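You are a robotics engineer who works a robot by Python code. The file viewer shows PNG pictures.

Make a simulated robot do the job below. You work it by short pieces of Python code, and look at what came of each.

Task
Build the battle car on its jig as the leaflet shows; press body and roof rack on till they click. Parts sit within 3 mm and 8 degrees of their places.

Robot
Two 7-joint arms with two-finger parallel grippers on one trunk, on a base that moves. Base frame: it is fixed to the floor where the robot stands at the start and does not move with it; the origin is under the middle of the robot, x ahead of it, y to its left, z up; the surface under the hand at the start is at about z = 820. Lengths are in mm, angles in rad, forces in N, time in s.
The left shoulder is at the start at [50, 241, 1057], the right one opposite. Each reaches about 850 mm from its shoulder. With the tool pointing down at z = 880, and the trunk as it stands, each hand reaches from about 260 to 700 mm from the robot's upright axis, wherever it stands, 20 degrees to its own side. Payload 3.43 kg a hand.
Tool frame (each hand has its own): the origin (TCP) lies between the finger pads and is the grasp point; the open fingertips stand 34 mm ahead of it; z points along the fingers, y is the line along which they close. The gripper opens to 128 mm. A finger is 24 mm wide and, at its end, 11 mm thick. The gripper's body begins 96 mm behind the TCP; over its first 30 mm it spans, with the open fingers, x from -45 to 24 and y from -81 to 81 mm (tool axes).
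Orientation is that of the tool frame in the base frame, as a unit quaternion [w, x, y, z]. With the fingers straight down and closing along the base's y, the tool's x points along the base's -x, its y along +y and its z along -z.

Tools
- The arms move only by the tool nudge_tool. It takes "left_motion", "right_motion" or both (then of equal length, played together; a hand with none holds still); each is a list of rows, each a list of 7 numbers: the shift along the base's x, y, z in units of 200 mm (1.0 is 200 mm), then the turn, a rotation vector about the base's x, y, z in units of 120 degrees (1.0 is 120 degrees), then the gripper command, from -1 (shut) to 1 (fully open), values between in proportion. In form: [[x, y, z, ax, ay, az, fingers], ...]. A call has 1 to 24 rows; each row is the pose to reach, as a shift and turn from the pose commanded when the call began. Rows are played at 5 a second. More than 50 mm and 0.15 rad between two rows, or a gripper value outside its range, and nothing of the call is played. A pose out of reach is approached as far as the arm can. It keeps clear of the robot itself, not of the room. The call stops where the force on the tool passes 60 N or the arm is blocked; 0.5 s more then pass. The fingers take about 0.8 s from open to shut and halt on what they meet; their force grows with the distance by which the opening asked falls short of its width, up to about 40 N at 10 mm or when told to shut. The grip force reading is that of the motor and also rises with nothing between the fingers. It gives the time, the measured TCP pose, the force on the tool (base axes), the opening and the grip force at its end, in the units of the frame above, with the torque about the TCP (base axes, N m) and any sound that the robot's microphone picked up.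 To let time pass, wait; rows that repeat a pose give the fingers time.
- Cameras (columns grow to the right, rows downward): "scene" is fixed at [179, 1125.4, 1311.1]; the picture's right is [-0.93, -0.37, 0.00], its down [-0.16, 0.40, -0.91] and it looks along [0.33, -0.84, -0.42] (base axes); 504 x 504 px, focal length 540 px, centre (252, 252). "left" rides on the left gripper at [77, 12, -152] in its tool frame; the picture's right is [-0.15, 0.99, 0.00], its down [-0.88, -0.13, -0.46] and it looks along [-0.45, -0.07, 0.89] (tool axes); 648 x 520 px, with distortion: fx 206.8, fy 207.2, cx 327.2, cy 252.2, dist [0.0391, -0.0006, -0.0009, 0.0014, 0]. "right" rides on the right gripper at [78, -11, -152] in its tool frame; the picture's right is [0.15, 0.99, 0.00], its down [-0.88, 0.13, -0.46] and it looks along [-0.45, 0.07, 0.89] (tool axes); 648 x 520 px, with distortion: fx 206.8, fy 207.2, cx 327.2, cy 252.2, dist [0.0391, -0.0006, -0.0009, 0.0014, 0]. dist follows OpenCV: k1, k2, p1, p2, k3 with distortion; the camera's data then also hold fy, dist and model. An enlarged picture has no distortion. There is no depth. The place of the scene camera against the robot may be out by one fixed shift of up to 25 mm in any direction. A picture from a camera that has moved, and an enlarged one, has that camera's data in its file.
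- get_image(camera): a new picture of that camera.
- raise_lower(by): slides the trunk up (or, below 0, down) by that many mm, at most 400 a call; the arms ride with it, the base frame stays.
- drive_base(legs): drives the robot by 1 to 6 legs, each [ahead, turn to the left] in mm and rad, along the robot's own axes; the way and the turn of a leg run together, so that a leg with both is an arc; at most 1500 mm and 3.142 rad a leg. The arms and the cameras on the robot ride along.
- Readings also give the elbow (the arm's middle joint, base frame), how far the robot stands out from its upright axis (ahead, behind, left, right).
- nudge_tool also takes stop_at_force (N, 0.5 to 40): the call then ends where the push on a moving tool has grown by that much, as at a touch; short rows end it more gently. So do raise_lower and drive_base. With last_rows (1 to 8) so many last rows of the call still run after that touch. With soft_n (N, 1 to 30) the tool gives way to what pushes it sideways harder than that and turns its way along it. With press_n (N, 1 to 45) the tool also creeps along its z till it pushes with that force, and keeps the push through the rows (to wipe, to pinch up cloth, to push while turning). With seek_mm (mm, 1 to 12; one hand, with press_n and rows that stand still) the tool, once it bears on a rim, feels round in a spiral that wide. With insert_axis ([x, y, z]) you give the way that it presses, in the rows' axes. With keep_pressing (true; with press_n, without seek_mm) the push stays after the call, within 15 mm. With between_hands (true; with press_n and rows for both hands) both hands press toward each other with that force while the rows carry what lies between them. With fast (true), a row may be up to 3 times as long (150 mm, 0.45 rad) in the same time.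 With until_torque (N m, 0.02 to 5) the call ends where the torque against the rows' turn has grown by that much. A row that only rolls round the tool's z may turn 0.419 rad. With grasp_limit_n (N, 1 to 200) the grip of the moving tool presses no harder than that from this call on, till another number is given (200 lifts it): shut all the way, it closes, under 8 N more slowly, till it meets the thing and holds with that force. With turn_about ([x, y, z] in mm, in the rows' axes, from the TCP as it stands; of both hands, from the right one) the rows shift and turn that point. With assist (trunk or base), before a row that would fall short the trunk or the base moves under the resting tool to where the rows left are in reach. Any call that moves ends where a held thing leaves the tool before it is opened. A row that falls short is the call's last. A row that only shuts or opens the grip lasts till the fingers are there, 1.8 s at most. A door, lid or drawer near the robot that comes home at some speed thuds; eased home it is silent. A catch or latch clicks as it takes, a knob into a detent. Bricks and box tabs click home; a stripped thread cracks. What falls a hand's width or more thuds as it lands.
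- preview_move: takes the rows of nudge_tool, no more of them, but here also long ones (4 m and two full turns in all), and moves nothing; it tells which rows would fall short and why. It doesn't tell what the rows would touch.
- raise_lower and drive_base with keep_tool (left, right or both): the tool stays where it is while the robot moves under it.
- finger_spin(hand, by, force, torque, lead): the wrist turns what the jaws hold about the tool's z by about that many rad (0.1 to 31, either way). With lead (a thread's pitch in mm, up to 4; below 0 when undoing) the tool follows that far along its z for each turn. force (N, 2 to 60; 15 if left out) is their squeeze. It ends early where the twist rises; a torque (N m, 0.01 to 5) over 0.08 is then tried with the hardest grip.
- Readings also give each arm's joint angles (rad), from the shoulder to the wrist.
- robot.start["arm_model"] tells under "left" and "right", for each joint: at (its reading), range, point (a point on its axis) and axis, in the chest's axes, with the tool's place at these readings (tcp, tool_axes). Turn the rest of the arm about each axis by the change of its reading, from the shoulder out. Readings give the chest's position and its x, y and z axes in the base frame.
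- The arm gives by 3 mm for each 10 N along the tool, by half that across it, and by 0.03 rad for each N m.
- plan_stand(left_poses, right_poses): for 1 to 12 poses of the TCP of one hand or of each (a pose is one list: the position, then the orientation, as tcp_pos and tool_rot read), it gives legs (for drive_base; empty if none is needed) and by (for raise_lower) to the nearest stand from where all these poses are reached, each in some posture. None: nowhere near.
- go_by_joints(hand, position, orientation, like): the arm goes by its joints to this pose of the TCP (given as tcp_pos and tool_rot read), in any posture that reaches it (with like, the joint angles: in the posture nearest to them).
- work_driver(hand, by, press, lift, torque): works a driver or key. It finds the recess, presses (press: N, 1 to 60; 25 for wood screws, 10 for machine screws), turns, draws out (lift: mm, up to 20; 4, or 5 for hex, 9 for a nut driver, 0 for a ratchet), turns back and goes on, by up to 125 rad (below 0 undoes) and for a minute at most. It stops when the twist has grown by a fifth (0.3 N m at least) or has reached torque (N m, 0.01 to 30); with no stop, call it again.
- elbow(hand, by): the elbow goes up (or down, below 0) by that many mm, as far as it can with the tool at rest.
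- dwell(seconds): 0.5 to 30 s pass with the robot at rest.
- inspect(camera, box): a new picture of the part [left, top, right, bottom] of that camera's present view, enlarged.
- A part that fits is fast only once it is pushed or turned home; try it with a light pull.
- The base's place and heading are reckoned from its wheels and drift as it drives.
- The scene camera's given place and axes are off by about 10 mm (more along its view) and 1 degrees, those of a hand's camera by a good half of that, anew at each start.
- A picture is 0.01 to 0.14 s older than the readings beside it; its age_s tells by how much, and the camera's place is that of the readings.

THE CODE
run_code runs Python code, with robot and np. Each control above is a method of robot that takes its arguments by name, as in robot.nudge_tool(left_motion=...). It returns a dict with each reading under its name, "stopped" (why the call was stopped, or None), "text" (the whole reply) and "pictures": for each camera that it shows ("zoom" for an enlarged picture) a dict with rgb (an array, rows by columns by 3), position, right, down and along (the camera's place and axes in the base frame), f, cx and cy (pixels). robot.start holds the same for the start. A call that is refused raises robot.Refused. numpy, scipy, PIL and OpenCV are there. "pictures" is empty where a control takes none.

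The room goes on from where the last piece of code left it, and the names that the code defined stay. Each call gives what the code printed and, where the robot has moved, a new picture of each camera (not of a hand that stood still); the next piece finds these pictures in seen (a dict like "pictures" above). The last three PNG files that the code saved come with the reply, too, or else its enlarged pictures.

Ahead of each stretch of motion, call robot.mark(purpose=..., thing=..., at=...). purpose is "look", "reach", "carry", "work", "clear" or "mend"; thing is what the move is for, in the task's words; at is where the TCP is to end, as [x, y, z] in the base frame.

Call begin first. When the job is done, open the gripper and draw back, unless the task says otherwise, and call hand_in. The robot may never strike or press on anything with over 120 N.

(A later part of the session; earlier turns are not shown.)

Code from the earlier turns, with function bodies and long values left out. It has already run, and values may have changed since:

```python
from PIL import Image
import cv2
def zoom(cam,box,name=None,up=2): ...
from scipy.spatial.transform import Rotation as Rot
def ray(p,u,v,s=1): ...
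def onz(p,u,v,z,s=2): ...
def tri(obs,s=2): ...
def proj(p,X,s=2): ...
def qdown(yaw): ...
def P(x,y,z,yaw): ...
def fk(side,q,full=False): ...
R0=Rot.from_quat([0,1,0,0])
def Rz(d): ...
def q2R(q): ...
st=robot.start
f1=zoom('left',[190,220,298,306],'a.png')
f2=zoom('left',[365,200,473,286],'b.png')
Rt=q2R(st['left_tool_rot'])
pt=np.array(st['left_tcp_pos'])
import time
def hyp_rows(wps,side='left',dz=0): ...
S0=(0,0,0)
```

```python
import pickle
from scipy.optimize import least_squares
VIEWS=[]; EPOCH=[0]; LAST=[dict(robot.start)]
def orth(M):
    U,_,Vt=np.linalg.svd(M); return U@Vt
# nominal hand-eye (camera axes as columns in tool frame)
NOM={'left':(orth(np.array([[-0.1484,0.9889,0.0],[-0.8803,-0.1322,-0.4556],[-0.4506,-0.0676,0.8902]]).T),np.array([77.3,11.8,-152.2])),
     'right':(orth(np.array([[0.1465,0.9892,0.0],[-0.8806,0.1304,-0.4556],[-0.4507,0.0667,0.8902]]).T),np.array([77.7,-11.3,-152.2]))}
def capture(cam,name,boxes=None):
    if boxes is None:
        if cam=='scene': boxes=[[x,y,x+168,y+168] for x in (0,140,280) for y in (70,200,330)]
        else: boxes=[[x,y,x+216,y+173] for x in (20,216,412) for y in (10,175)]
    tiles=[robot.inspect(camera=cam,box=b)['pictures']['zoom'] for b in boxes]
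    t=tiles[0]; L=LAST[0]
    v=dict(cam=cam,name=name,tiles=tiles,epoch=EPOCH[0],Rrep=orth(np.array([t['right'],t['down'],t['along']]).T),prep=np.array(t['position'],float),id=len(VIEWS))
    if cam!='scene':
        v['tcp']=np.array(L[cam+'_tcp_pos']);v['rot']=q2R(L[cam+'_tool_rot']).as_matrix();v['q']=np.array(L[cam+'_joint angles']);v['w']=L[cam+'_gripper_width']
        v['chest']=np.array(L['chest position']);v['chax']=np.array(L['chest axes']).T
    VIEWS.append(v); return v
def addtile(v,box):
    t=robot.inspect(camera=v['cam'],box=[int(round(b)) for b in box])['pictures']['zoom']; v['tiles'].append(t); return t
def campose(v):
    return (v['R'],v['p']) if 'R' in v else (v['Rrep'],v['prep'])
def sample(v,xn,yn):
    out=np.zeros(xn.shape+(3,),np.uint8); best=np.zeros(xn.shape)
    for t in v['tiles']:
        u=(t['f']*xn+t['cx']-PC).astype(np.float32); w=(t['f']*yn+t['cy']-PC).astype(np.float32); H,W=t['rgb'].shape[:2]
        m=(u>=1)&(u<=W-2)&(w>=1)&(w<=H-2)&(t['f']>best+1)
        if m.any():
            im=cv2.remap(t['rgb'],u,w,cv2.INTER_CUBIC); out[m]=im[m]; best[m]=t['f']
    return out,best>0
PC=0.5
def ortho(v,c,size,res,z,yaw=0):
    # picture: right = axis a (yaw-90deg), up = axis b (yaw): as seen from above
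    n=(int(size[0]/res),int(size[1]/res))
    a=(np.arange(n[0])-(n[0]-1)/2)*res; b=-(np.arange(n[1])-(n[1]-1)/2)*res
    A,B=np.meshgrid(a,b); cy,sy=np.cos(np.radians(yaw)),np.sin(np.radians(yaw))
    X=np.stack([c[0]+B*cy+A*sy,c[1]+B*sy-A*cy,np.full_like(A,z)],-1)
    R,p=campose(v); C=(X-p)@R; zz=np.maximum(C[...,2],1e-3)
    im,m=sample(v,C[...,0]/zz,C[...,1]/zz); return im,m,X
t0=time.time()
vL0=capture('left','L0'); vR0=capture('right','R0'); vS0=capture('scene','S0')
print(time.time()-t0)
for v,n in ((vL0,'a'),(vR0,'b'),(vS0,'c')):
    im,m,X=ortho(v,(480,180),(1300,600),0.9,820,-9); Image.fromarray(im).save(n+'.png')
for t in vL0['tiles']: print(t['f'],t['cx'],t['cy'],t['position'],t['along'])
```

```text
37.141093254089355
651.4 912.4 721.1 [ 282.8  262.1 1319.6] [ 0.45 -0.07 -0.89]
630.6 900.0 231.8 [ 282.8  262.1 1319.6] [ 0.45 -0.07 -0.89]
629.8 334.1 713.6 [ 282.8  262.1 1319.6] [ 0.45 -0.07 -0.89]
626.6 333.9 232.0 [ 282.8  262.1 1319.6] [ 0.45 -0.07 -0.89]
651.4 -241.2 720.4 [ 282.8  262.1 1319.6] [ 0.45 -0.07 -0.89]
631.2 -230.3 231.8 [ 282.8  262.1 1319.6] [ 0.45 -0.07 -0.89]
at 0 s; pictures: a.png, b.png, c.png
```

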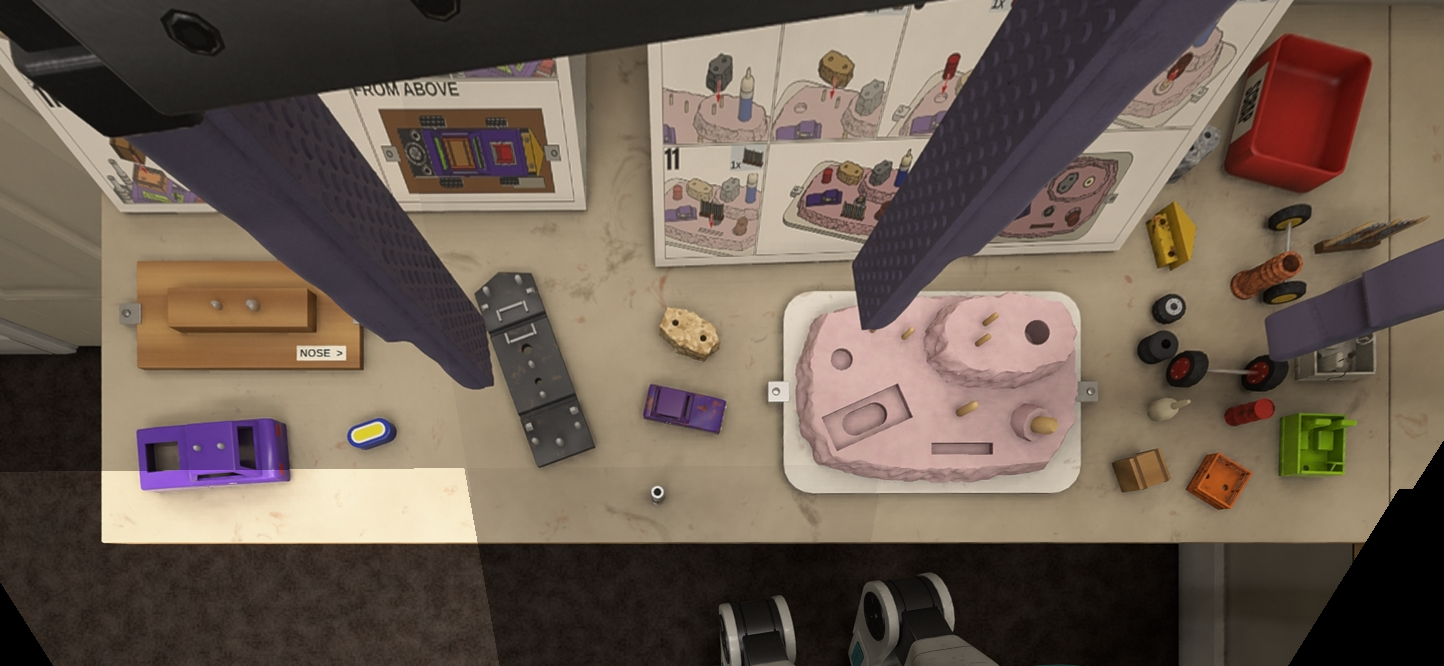

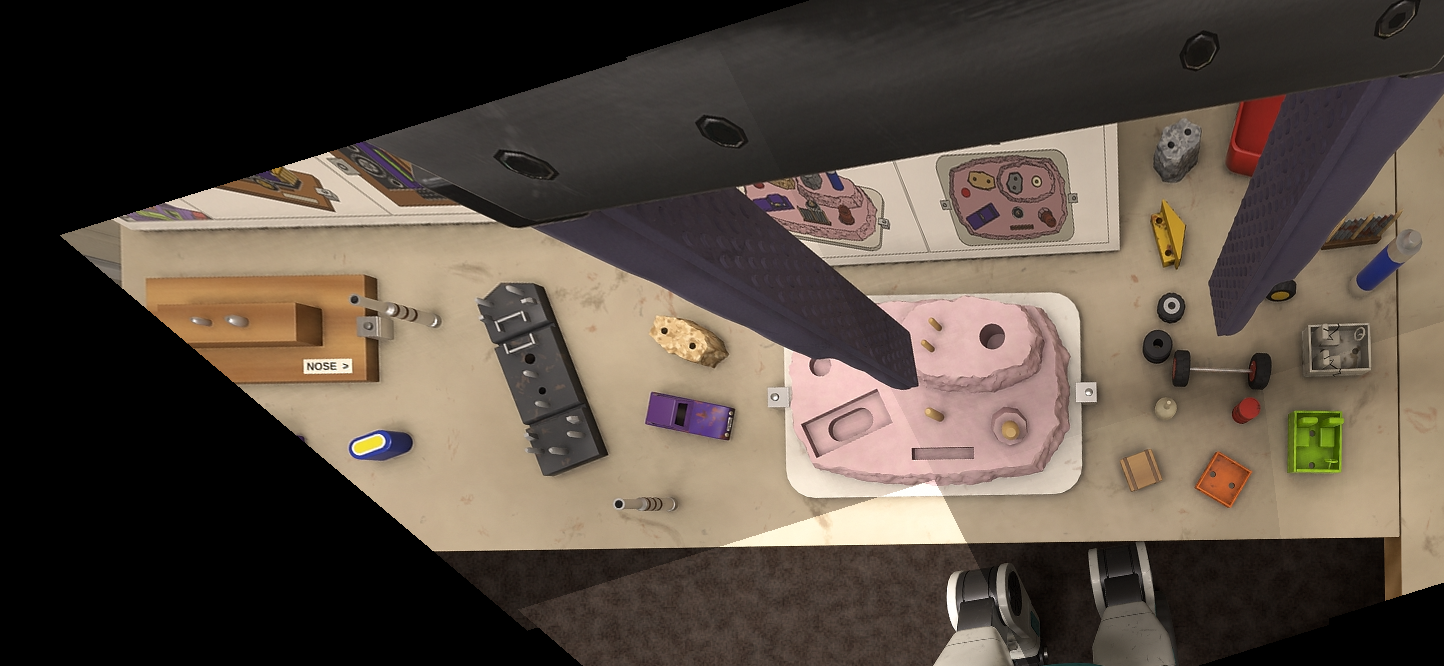

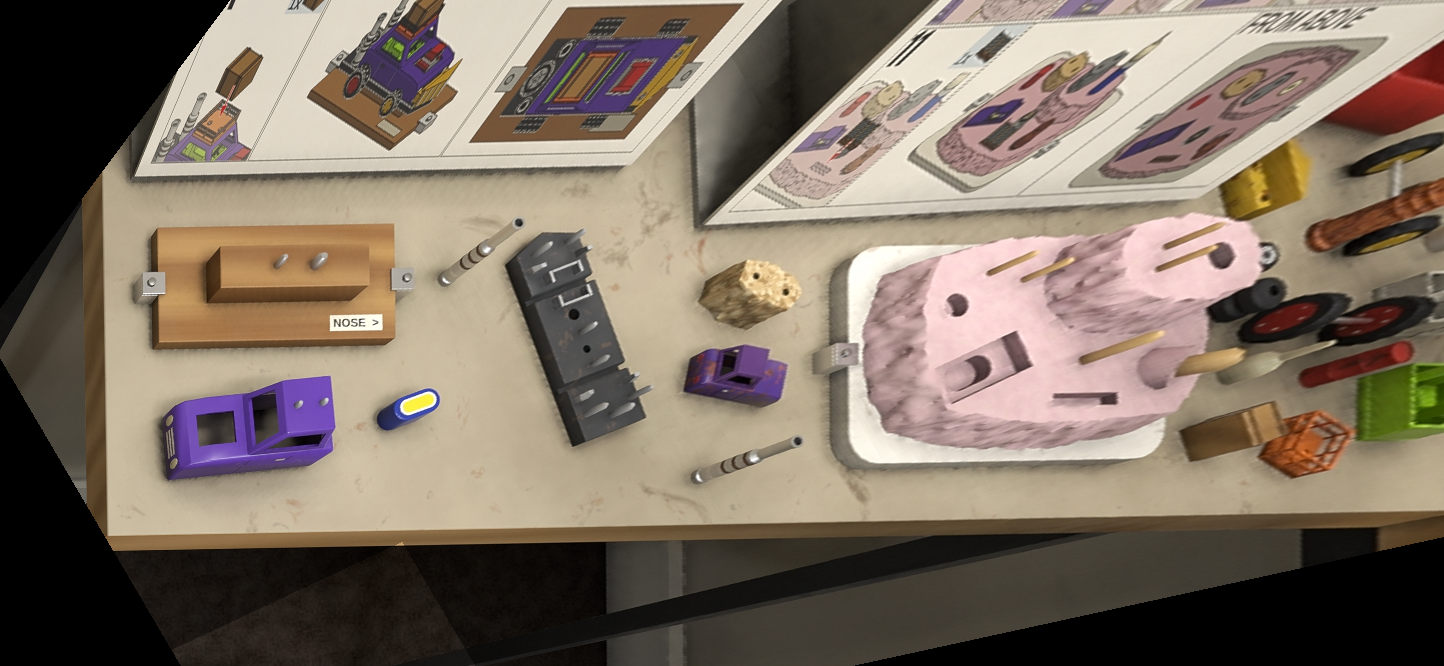

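```python
def show_ortho(v,c,size,z,yaw,name,res=None,step=10,marks=None,gain=1.0,grid=True):
    if res is None: res=max(size)/1200
    im,m,X=ortho(v,c,size,res,z,yaw)
    if gain!=1: im=(255*(im/255.)**(1/gain)).astype(np.uint8)
    im=np.ascontiguousarray(im); H,W=im.shape[:2]; ov=im.copy()
    for a in np.arange(-(size[0]//2//step)*step,size[0]/2,step):
        u=int(round((W-1)/2+a/res)); cv2.line(ov,(u,0),(u,H if grid else 14),(0,255,255) if a else (255,0,0),1)
    for b in np.arange(-(size[1]//2//step)*step,size[1]/2,step):
        w=int(round((H-1)/2-b/res)); cv2.line(ov,(0,w),(W if grid else 14,w),(0,255,255) if b else (255,0,0),1)
    im=cv2.addWeighted(ov,0.35,im,0.65,0)
    for a in np.arange(-(size[0]//2//step)*step,size[0]/2,step):
        cv2.putText(im,'%g'%a,(int((W-1)/2+a/res)+2,14),cv2.FONT_HERSHEY_SIMPLEX,0.45,(255,255,0),1,cv2.LINE_AA)
    for b in np.arange(-(size[1]//2//step)*step,size[1]/2,step):
        cv2.putText(im,'%g'%b,(2,int((H-1)/2-b/res)-2),cv2.FONT_HERSHEY_SIMPLEX,0.45,(255,255,0),1,cv2.LINE_AA)
    cy,sy=np.cos(np.radians(yaw)),np.sin(np.radians(yaw)); R,p=campose(v)
    def topx(Xw):
        Xw=np.atleast_2d(Xw); Y=p+(Xw-p)*((z-p[2])/(Xw[:,2]-p[2]))[:,None]; d=Y[:,:2]-np.array(c[:2])
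        return np.stack([(W-1)/2+(d[:,0]*sy-d[:,1]*cy)/res,(H-1)/2-(d[:,0]*cy+d[:,1]*sy)/res],1)
    def tonorm(u,w):
        A=(u-(W-1)/2)*res;B=-(w-(H-1)/2)*res
        Xw=np.array([c[0]+B*cy+A*sy,c[1]+B*sy-A*cy,z]); C=(Xw-p)@R; return C[:2]/C[2],Xw
    for mk in (marks or []):
        pts,col=mk; px=topx(pts)
        if len(px)==1: cv2.drawMarker(im,tuple(int(round(a)) for a in px[0]),col,cv2.MARKER_CROSS,14,1)
        else: cv2.polylines(im,[np.round(px*16).astype(np.int32)],False,col,1,cv2.LINE_AA,4)
    if name: Image.fromarray(im).save(name)
    return dict(v=v,topx=topx,tonorm=tonorm,im=im,W=lambda u,w:tonorm(u,w)[1])
addtile(vL0,[320,178,428,264]); addtile(vL0,[425,200,533,286]); addtile(vL0,[455,150,563,236])
addtile(vS0,[195,235,311,351]); addtile(vS0,[148,355,242,449]); addtile(vS0,[50,290,206,446])
o1=show_ortho(vL0,(472,352),(120,200),830,12,'a.png',gain=1.4)
o2=show_ortho(vL0,(548,600),(260,140),845,-9,'b.png')
Image.fromarray(vS0['tiles'][-2]['rgb']).resize((1008,1008),Image.LANCZOS).save('c.png')
```

```text
at 0 s; pictures: a.png, b.png, c.png
```

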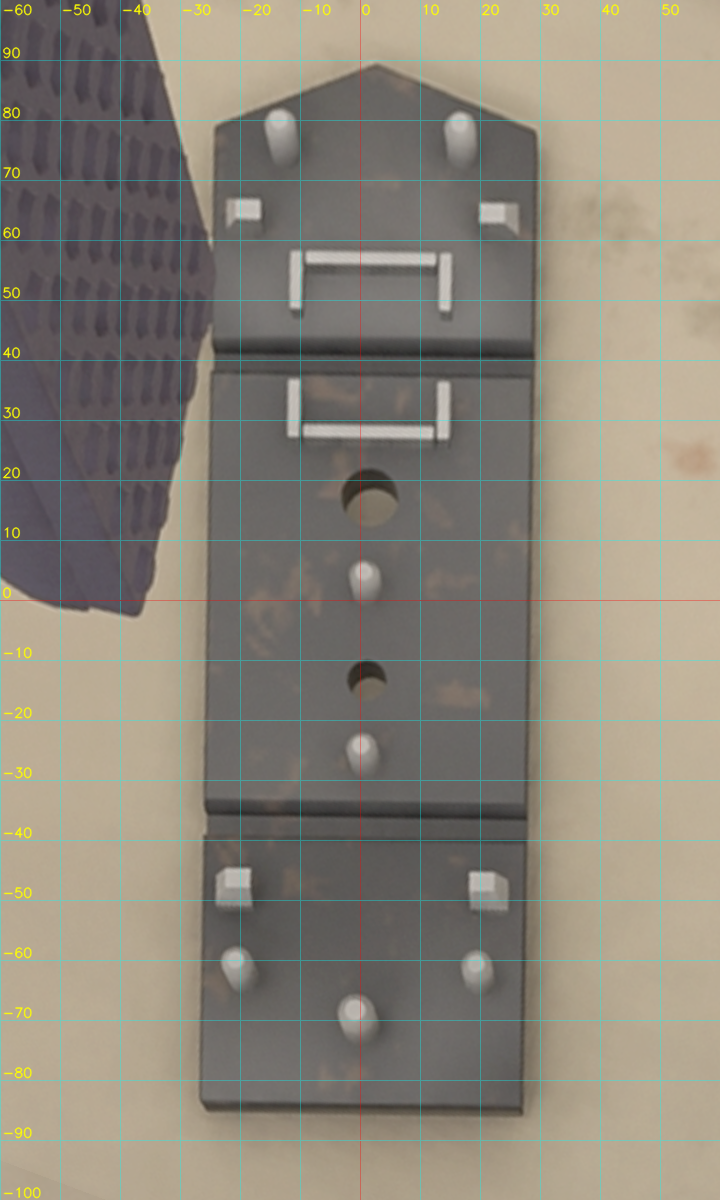

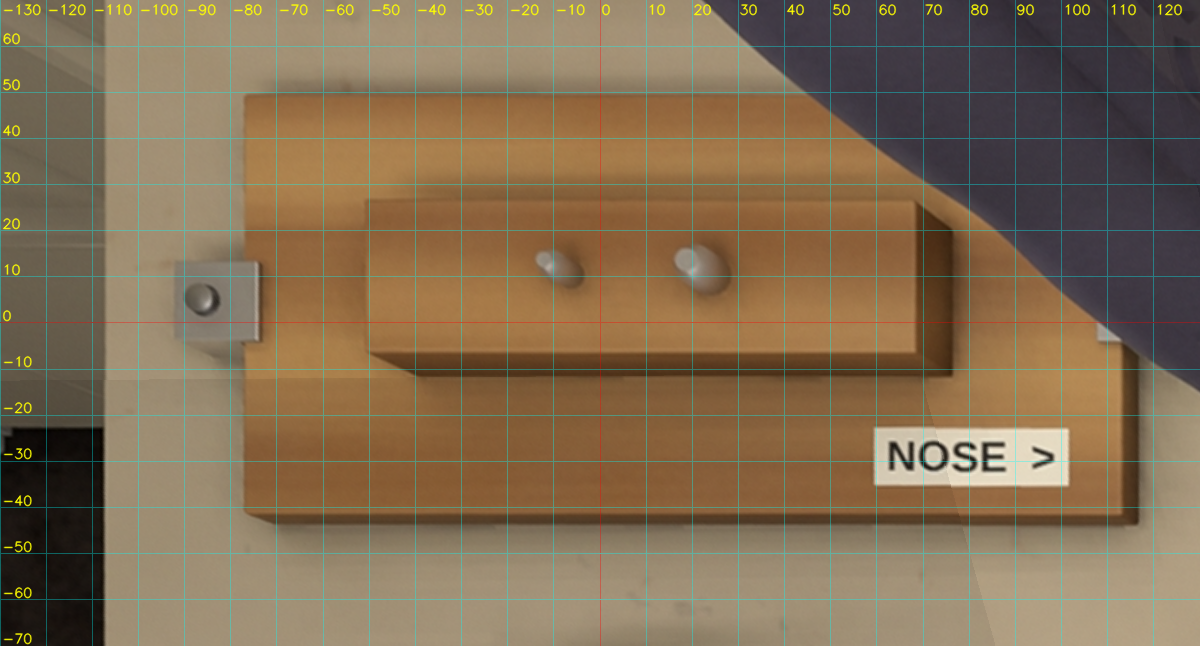

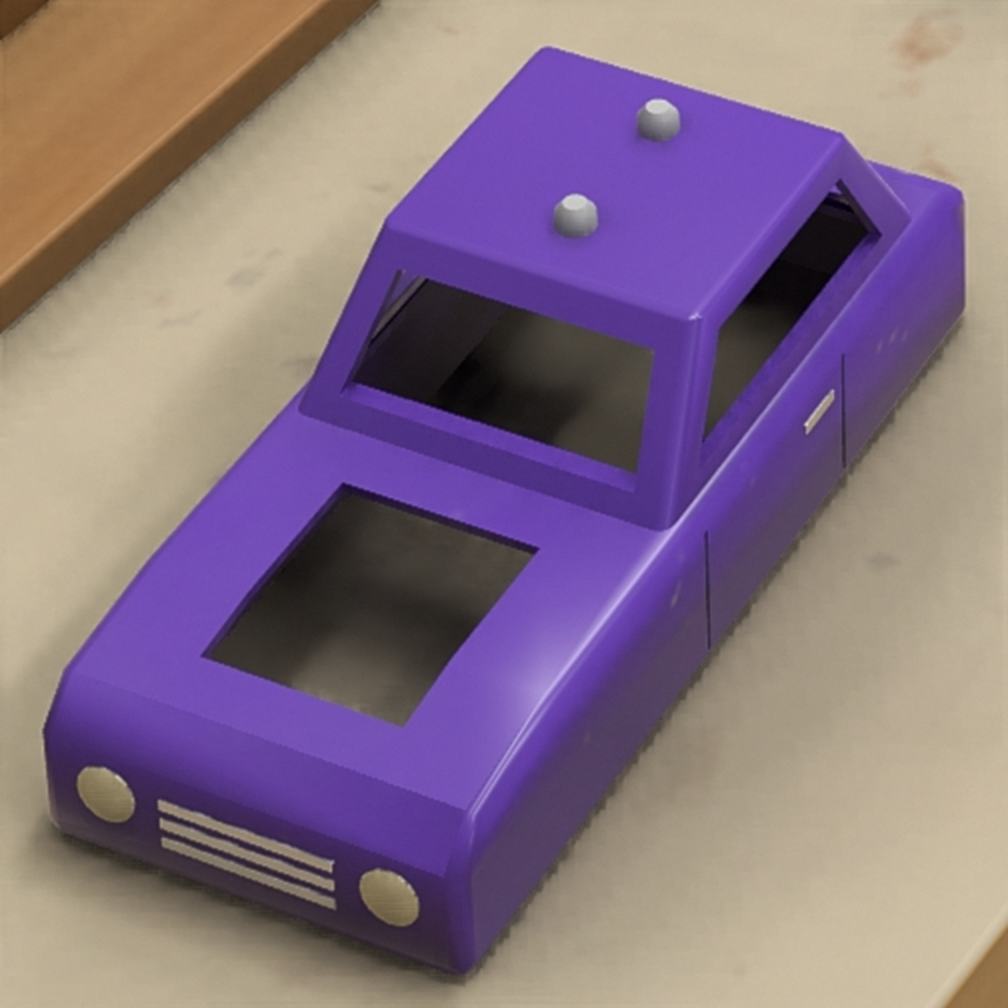

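```python
CMD={'left':dict(p=np.array([361.3,250.0,1167.2]),R=R0,w=128.0)}
LOG=[]
def gcmd(w): return float(np.clip(w/64.0-1,-1,1))
def yawof(R):
    y=R.apply([0,1,0]); return np.degrees(np.arctan2(-y[0],y[1]))
def brief(r,side='left'):
    R=q2R(r[side+'_tool_rot'])
    print('t',r['clock'],'stop:',r['stopped'],'| tcp',r[side+'_tcp_pos'],'yaw %.2f'%yawof(R),'zax',R.apply([0,0,1]).round(4).tolist(),'F',r[side+'_ft_force'],'T',r[side+'_ft_torque'],'w',r[side+'_gripper_width'],'gf',r[side+'_gripper_force'])
    print('   q',r[side+'_joint angles'],'elbow',r[side+'_elbow'],'base',r['robot x, y, heading'],'chest',r['chest position'])
    std=set(robot.start.keys())
    for k in r:
        if k not in std: print('   *',k,':',r[k])
def plan(wps,side='left',vmax=45,amax=0.135,ease=True,nmin=1):
    # wps: list of (pos, dyaw from the call's start in deg, opening)
    c=CMD[side]; P_=[c['p']]+[np.array(w[0],float) for w in wps]; Y=[0]+[w[1] for w in wps]; G=[c['w']]+[w[2] for w in wps]
    L=[max(np.linalg.norm(P_[i+1]-P_[i])/vmax,abs(np.radians(Y[i+1]-Y[i]))/amax,0.3) for i in range(len(wps))]
    S=np.concatenate([[0],np.cumsum(L)]); n=max(int(np.ceil(S[-1]+(1 if ease else 0))),nmin)
    wts=np.ones(n)
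    if ease and n>=3: wts[0]=wts[-1]=0.5
    s=np.cumsum(wts)/wts.sum()*S[-1]
    P_=np.array(P_); out=[]
    for t in s:
        p=np.array([np.interp(t,S,P_[:,k]) for k in range(3)])
        out.append(list((p-c['p'])/200)+[0.0,0.0,float(np.interp(t,S,Y))/120,gcmd(np.interp(t,S,G))])
    return out
def play(rows,side='left',quiet=False,**kw):
    rows=[[float(a) for a in r] for r in rows]
    r=robot.nudge_tool(**{side+'_motion':rows},**kw); LAST[0]=r; c=CMD[side]; l=rows[-1]
    if r['stopped'] or 'press_n' in kw or 'soft_n' in kw:
        c['p']=np.array(r[side+'_tcp_pos']); c['R']=q2R(r[side+'_tool_rot'])
    else:
        c['p']=c['p']+np.array(l[:3])*200; c['R']=Rot.from_rotvec(np.radians(np.array(l[3:6])*120))*c['R']
    c['w']=(l[6]+1)*64
    LOG.append((rows,kw,{k:v for k,v in r.items() if k!='pictures'}))
    if not quiet: brief(r,side); print('   cmd',c['p'],'yaw %.2f'%yawof(c['R']))
    return r
def go(wps,side='left',check=True,vmax=45,nmin=1,**kw):
    rows=plan(wps,side,vmax=vmax,nmin=nmin); assert len(rows)<=24,len(rows)
    if check:
        t=robot.preview_move(**{side+'_motion':[[float(a) for a in r] for r in rows]})['text']
        if 'every row is in reach' not in t: raise RuntimeError(t)
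    return play(rows,side,**kw)
def cap(name,extra=()):
    v=capture('left',name); v['cmdp']=CMD['left']['p'].copy(); v['cmdR']=CMD['left']['R'].as_matrix()
    for b in extra: addtile(v,b)
    return v
FB=[[190,220,298,306],[275,200,383,286],[365,200,473,286]]
vL0['cmdp']=CMD['left']['p'].copy(); vL0['cmdR']=R0.as_matrix(); vL0['tiles']+= [f1,f2]
robot.mark(purpose='reach',thing='chassis',at=[473,351,856])
r=go([((440,325,1030),8,105)])
vL1=cap('L1',FB)
r=go([((472,351,925),3,80)])
vL2=cap('L2',FB)
```

```text
t 1.5 stop: None | tcp [441.8, 324.7, 1029.7] yaw 7.91 zax [-0.006, -0.0004, -1.0] F [-0.7, -0.2, 0.3] T [-0.01, 0.01, -0.03] w 104.5 gf 0.1
   q [-0.487, 2.363, 0.674, 1.602, 2.255, -1.578, 0.621] elbow [169.0, 451.5, 1252.7] base [-4.0, 2.2, -0.001] chest [0.0, 0.7, 1056.3]
   * left joints allow a turn about the tool's z of : [3.84, -2.443]
   cmd [ 440.  325. 1030.] yaw 8.00
t 2.8 stop: None | tcp [473.9, 351.5, 926.6] yaw 10.91 zax [0.0042, -0.0016, -1.0] F [-0.1, -0.6, -0.2] T [-0.01, -0.01, -0.01] w 80.1 gf 0.0
   q [-0.67, 2.318, 0.593, 1.616, 2.138, -1.347, 0.627] elbow [198.2, 461.7, 1216.4] base [-4.0, 2.2, -0.001] chest [0.0, 0.8, 1056.3]
   * left joints allow a turn about the tool's z of : [3.665, -2.443]
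   cmd [472. 351. 925.] yaw 11.00
at 3 s; pictures: scene, left, 093_zoom.png, 094_zoom.png, 095_zoom.png
```

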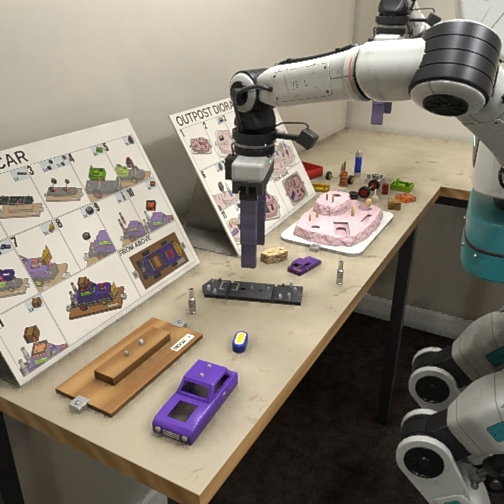

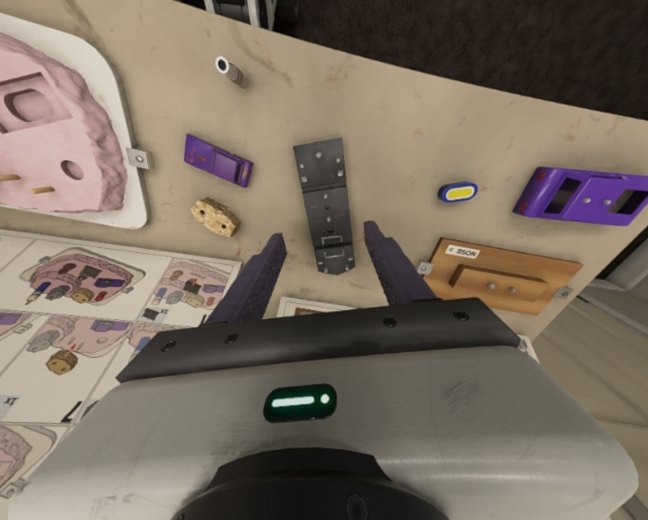

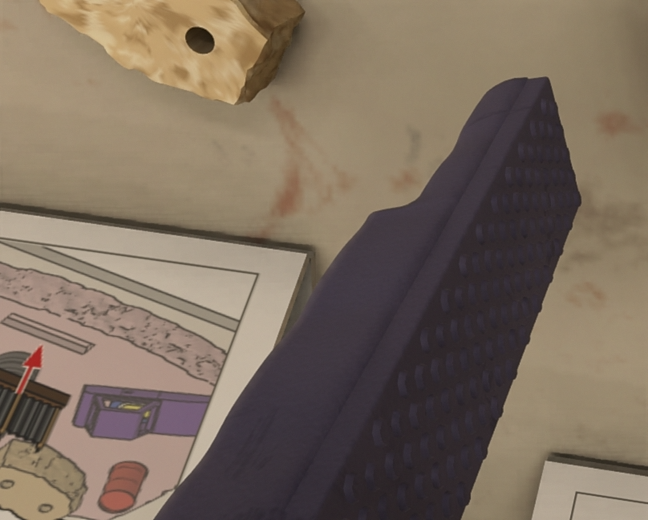

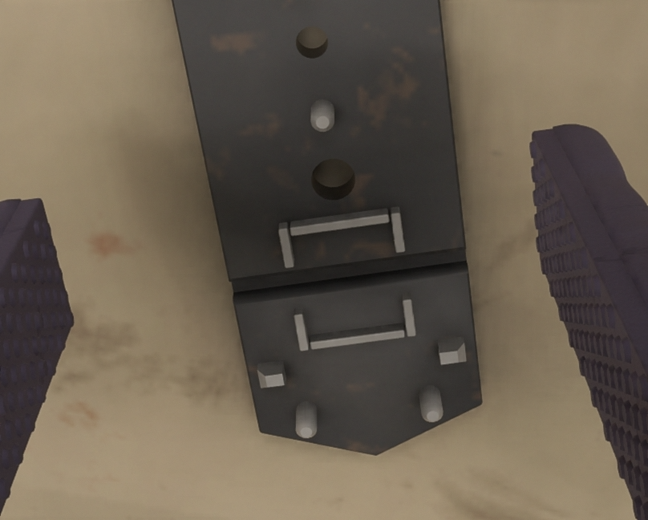

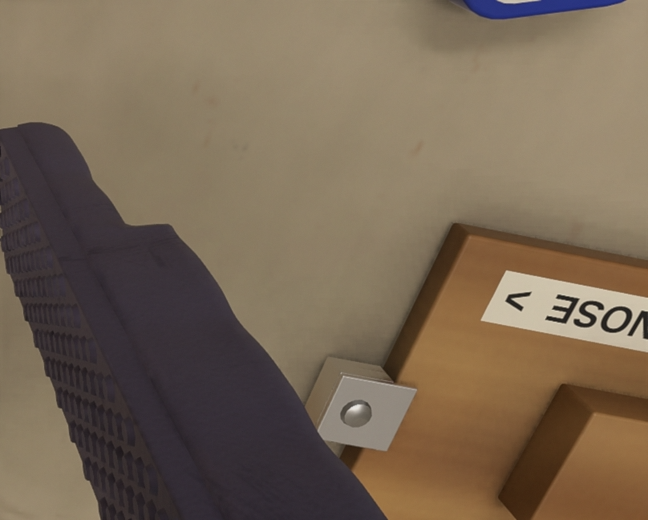

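```python
g=robot.get_image(camera='left'); print(g['text'][:600]); print([k for k in g])
for v in (vL0,vL1,vL2):
    print(v['name'],[tuple(t['position']) for t in v['tiles']][:9:2],[tuple(t['along']) for t in v['tiles']][:9:4])
    Rn,tn=NOM['left']; Rt=v['Rrep']@Rn.T; pt=v['prep']-Rt@tn
    T,RT=fk('left',v['q'])
    print(' from cam',pt,Rot.from_matrix(Rt@v['cmdR'].T).as_rotvec(degrees=True),' reading',v['tcp'],Rot.from_matrix(v['rot']@v['cmdR'].T).as_rotvec(degrees=True),' fk',T+v['chest'],Rot.from_matrix(orth(RT)@v['cmdR'].T).as_rotvec(degrees=True),'cmd',v['cmdp'])
vS2=capture('scene','S2',boxes=[[205,195,289,279]])
Image.fromarray(vS2['tiles'][0]['rgb']).resize((1008,1008),Image.LANCZOS).save('a.png')
```

```text
taken
['stopped', 'text', 'taken', 'pictures']
L0 [(np.float64(282.8), np.float64(262.1), np.float64(1319.6)), (np.float64(282.8), np.float64(262.1), np.float64(1319.6)), (np.float64(282.8), np.float64(262.1), np.float64(1319.6)), (np.float64(282.8), np.float64(262.1), np.float64(1319.6)), (np.float64(282.8), np.float64(262.1), np.float64(1319.6))] [(np.float64(0.4514), np.float64(-0.067), np.float64(-0.8898)), (np.float64(0.4514), np.float64(-0.067), np.float64(-0.8898)), (np.float64(0.4514), np.float64(-0.067), np.float64(-0.8898))]
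 from cam [ 360.24  250.41 1167.46] [ 0.04 -0.05  0.  ]  reading [ 361.6  249.8 1166.4] [ 0.   -0.11  0.  ]  fk [ 361.85  250.1  1167.47] [ 0.04  0.03 -0.02] cmd [ 361.3  250.  1167.2]
L1 [(np.float64(364.2), np.float64(325.5), np.float64(1182.2)), (np.float64(364.2), np.float64(325.5), np.float64(1182.2)), (np.float64(364.2), np.float64(325.5), np.float64(1182.2)), (np.float64(364.2), np.float64(325.5), np.float64(1182.2)), (np.float64(364.2), np.float64(325.5), np.float64(1182.2))] [(np.float64(0.4517), np.float64(-0.0046), np.float64(-0.8921)), (np.float64(0.4517), np.float64(-0.0046), np.float64(-0.8921)), (np.float64(0.4517), np.float64(-0.0046), np.float64(-0.8921))]
 from cam [ 441.73  324.52 1029.66] [-0.01  0.25 -0.03]  reading [ 441.8  324.7 1029.7] [-0.02  0.34 -0.09]  fk [ 442.44  324.52 1029.05] [-0.04  0.34 -0.19] cmd [ 440.  325. 1030.]
L2 [(np.float64(394.7), np.float64(348.2), np.float64(1079.2)), (np.float64(394.7), np.float64(348.2), np.float64(1079.2)), (np.float64(394.7), np.float64(348.2), np.float64(1079.2)), (np.float64(394.7), np.float64(348.2), np.float64(1079.2)), (np.float64(394.7), np.float64(348.2), np.float64(1079.2))] [(np.float64(0.4589), np.float64(0.0175), np.float64(-0.8883)), (np.float64(0.4589), np.float64(0.0175), np.float64(-0.8883)), (np.float64(0.4589), np.float64(0.0175), np.float64(-0.8883))]
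 from cam [473.46 351.01 927.32] [-0.18 -0.24  0.08]  reading [473.9 351.5 926.6] [-0.09 -0.24 -0.09]  fk [474.43 351.61 926.84] [-0.18 -0.21 -0.06] cmd [472. 351. 925.]
at 3 s; pictures: a.png
```

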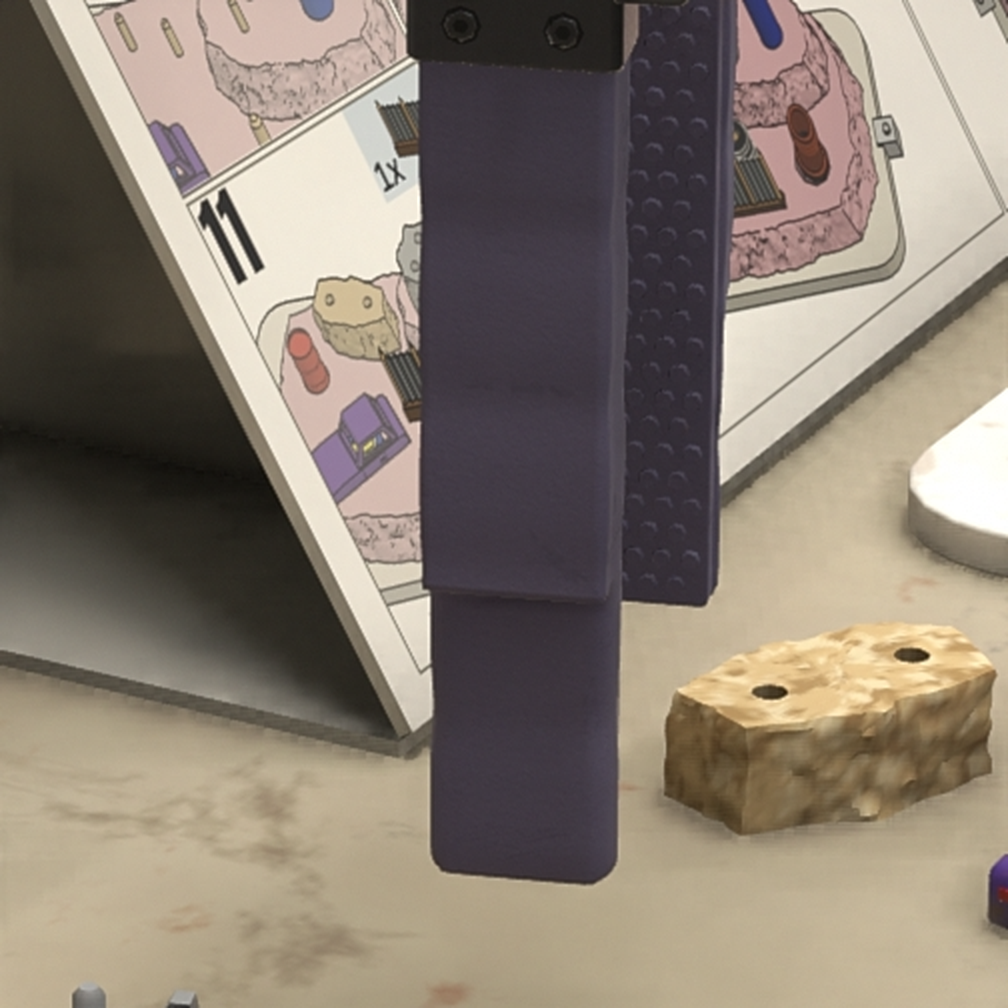

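```python
from scipy.sparse import lil_matrix
HE={k:(v[0].copy(),v[1].copy()) for k,v in NOM.items()}
def toolprior(v):
    Rn,tn=NOM[v['cam']]; Rt=v['Rrep']@Rn.T; T,RT=fk(v['cam'],v['q']); A=orth(v['chax'])
    Rm=Rot.from_matrix([Rt,v['rot'],orth(A@RT)]).mean().as_matrix()
    pt=v['prep']-Rm@tn
    return Rm,(pt+v['tcp'])/2
def initpose(v):
    if v['cam']=='scene':
        v['R'],v['p']=SC['R'],SC['p']; return
    Rt,pt=toolprior(v); D=DRIFT.get(v['epoch'],(np.eye(3),np.zeros(3)))
    v['Rt'],v['pt']=D[0]@Rt,D[0]@pt+D[1]; Rh,th=HE[v['cam']]; v['R']=v['Rt']@Rh; v['p']=v['pt']+v['Rt']@th
SC=dict(R=vS0['Rrep'],p=vS0['prep']); DRIFT={}
for v in VIEWS: initpose(v)
def boxpts(x,y,z): return np.array([[a,b,c] for a in x for b in y for c in z],float)
def gripmask(v,xn,yn):
    if v['cam']=='scene': return np.ones(xn.shape,bool)
    Rh,th=HE[v['cam']]; w=v['w']/2; M=np.ones((1200,1200),np.uint8)
    for B in [boxpts((-16,16),(w-5,w+27),(-96,37)),boxpts((-16,16),(-w+5,-w-27),(-96,37)),boxpts((-45,27),(-92,92),(-120,-92))]+v.get('held',[]):
        C=(B-th)@Rh; px=C[:,:2]/np.maximum(C[:,2:],5)*300+600
        cv2.fillConvexPoly(M,cv2.convexHull(px.astype(np.int32)),0)
    return cv2.remap(M,(xn*300+600).astype(np.float32),(yn*300+600).astype(np.float32),cv2.INTER_NEAREST)>0
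def hp_tiles(v):
    for t in v['tiles']:
        if 'lg' not in t: t['lg']=np.log(t['rgb'].astype(np.float32)@np.array([0.15,0.5,0.35],np.float32)+8)
def planeview(v,pl,res,sig=6.0):
    o,a,b,size=pl; n=(int(size[0]/res),int(size[1]/res)); hp_tiles(v)
    A,B=np.meshgrid(((np.arange(n[0])-(n[0]-1)/2)*res).astype(np.float32),(-(np.arange(n[1])-(n[1]-1)/2)*res).astype(np.float32))
    R,p=campose(v); C=((o-p)@R).astype(np.float32)+A[...,None]*(a@R).astype(np.float32)+B[...,None]*(b@R).astype(np.float32)
    zz=np.maximum(C[...,2],1e-2); xn=C[...,0]/zz; yn=C[...,1]/zz; gm=gripmask(v,xn,yn)
    out=np.zeros(xn.shape,np.float32); best=np.zeros(xn.shape,np.float32)
    for t in v['tiles']:
        u=(t['f']*xn+t['cx']-PC).astype(np.float32); w=(t['f']*yn+t['cy']-PC).astype(np.float32); H,W=t['lg'].shape
        m=(u>=1)&(u<=W-2)&(w>=1)&(w<=H-2)&gm
        if m.sum()<50: continue
        ys,xs=np.where(m); s=(slice(ys.min(),ys.max()+1),slice(xs.min(),xs.max()+1))
        im=cv2.remap(t['lg'],u[s],w[s],cv2.INTER_LINEAR); mf=m[s].astype(np.float32)
        lo=cv2.GaussianBlur(im*mf,(0,0),sig/res)/(cv2.GaussianBlur(mf,(0,0),sig/res)+1e-6)
        mm=m[s]&(t['f']>best[s]+1); out[s][mm]=(im-lo)[mm]; best[s][mm]=t['f']
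    return out,best>0,xn,yn
def enh(im,res):
    im=cv2.GaussianBlur(im,(0,0),0.5/res); s=np.sqrt(cv2.GaussianBlur(im*im,(0,0),8/res)+0.02**2)
    return np.clip(128+im/s*45,0,255).astype(np.uint8)
ea=np.array([np.sin(np.radians(-9)),-np.cos(np.radians(-9)),0]); eb=np.array([np.cos(np.radians(-9)),np.sin(np.radians(-9)),0]); ez=np.array([0,0,1.])
PL={'table':(np.array([450,180,820.]),ea,eb,(1400,420))}
sift=cv2.SIFT_create(contrastThreshold=0.03)
def feats(v,pn,res=0.5):
    im,m,xn,yn=planeview(v,PL[pn],res); e=enh(im,res); m=cv2.erode(m.astype(np.uint8),np.ones((11,11),np.uint8))
    kp,de=sift.detectAndCompute(e,m)
    if len(kp)==0: return None
    pt=np.array([k.pt for k in kp],np.float32)-0.25
    n=np.stack([cv2.remap(a,pt[:,:1].copy(),pt[:,1:].copy(),cv2.INTER_LINEAR)[:,0] for a in (xn,yn)],1)
    return dict(pt=pt*res,de=de,n=n,e=e,sz=np.array([k.size for k in kp])*res,an=np.array([k.angle for k in kp]))
def match(F,G,maxd):
    ms=cv2.BFMatcher().knnMatch(F['de'],G['de'],k=2); out=[]
    for a,b in ms:
        i,j=a.queryIdx,a.trainIdx
        if a.distance<0.75*b.distance and np.linalg.norm(F['pt'][i]-G['pt'][j])<maxd and 0.7<F['sz'][i]/G['sz'][j]<1.4 and abs((F['an'][i]-G['an'][j]+180)%360-180)<20 and F['sz'][i]<8: out.append((i,j))
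    return out
t0=time.time()
VS=[vL0,vL1,vL2,vR0,vS0]
FE={v['id']:feats(v,'table') for v in VS}
for i,a in enumerate(VS):
    for b in VS[i+1:]: print(a['name'],b['name'],len(match(FE[a['id']],FE[b['id']],120)))
Image.fromarray(FE[vL1['id']]['e'][:,:1500]).save('a.png');Image.fromarray(FE[vL2['id']]['e'][:,:1500]).save('b.png');Image.fromarray(FE[vS0['id']]['e'][:,:1500]).save('c.png'); print(time.time()-t0)
```

```text
L0 L1 825
L0 L2 200
L0 R0 76
L0 S0 191
L1 L2 461
L1 R0 80
L1 S0 167
L2 R0 65
L2 S0 107
R0 S0 89
13.444437503814697
at 3 s; pictures: a.png, b.png, c.png
```

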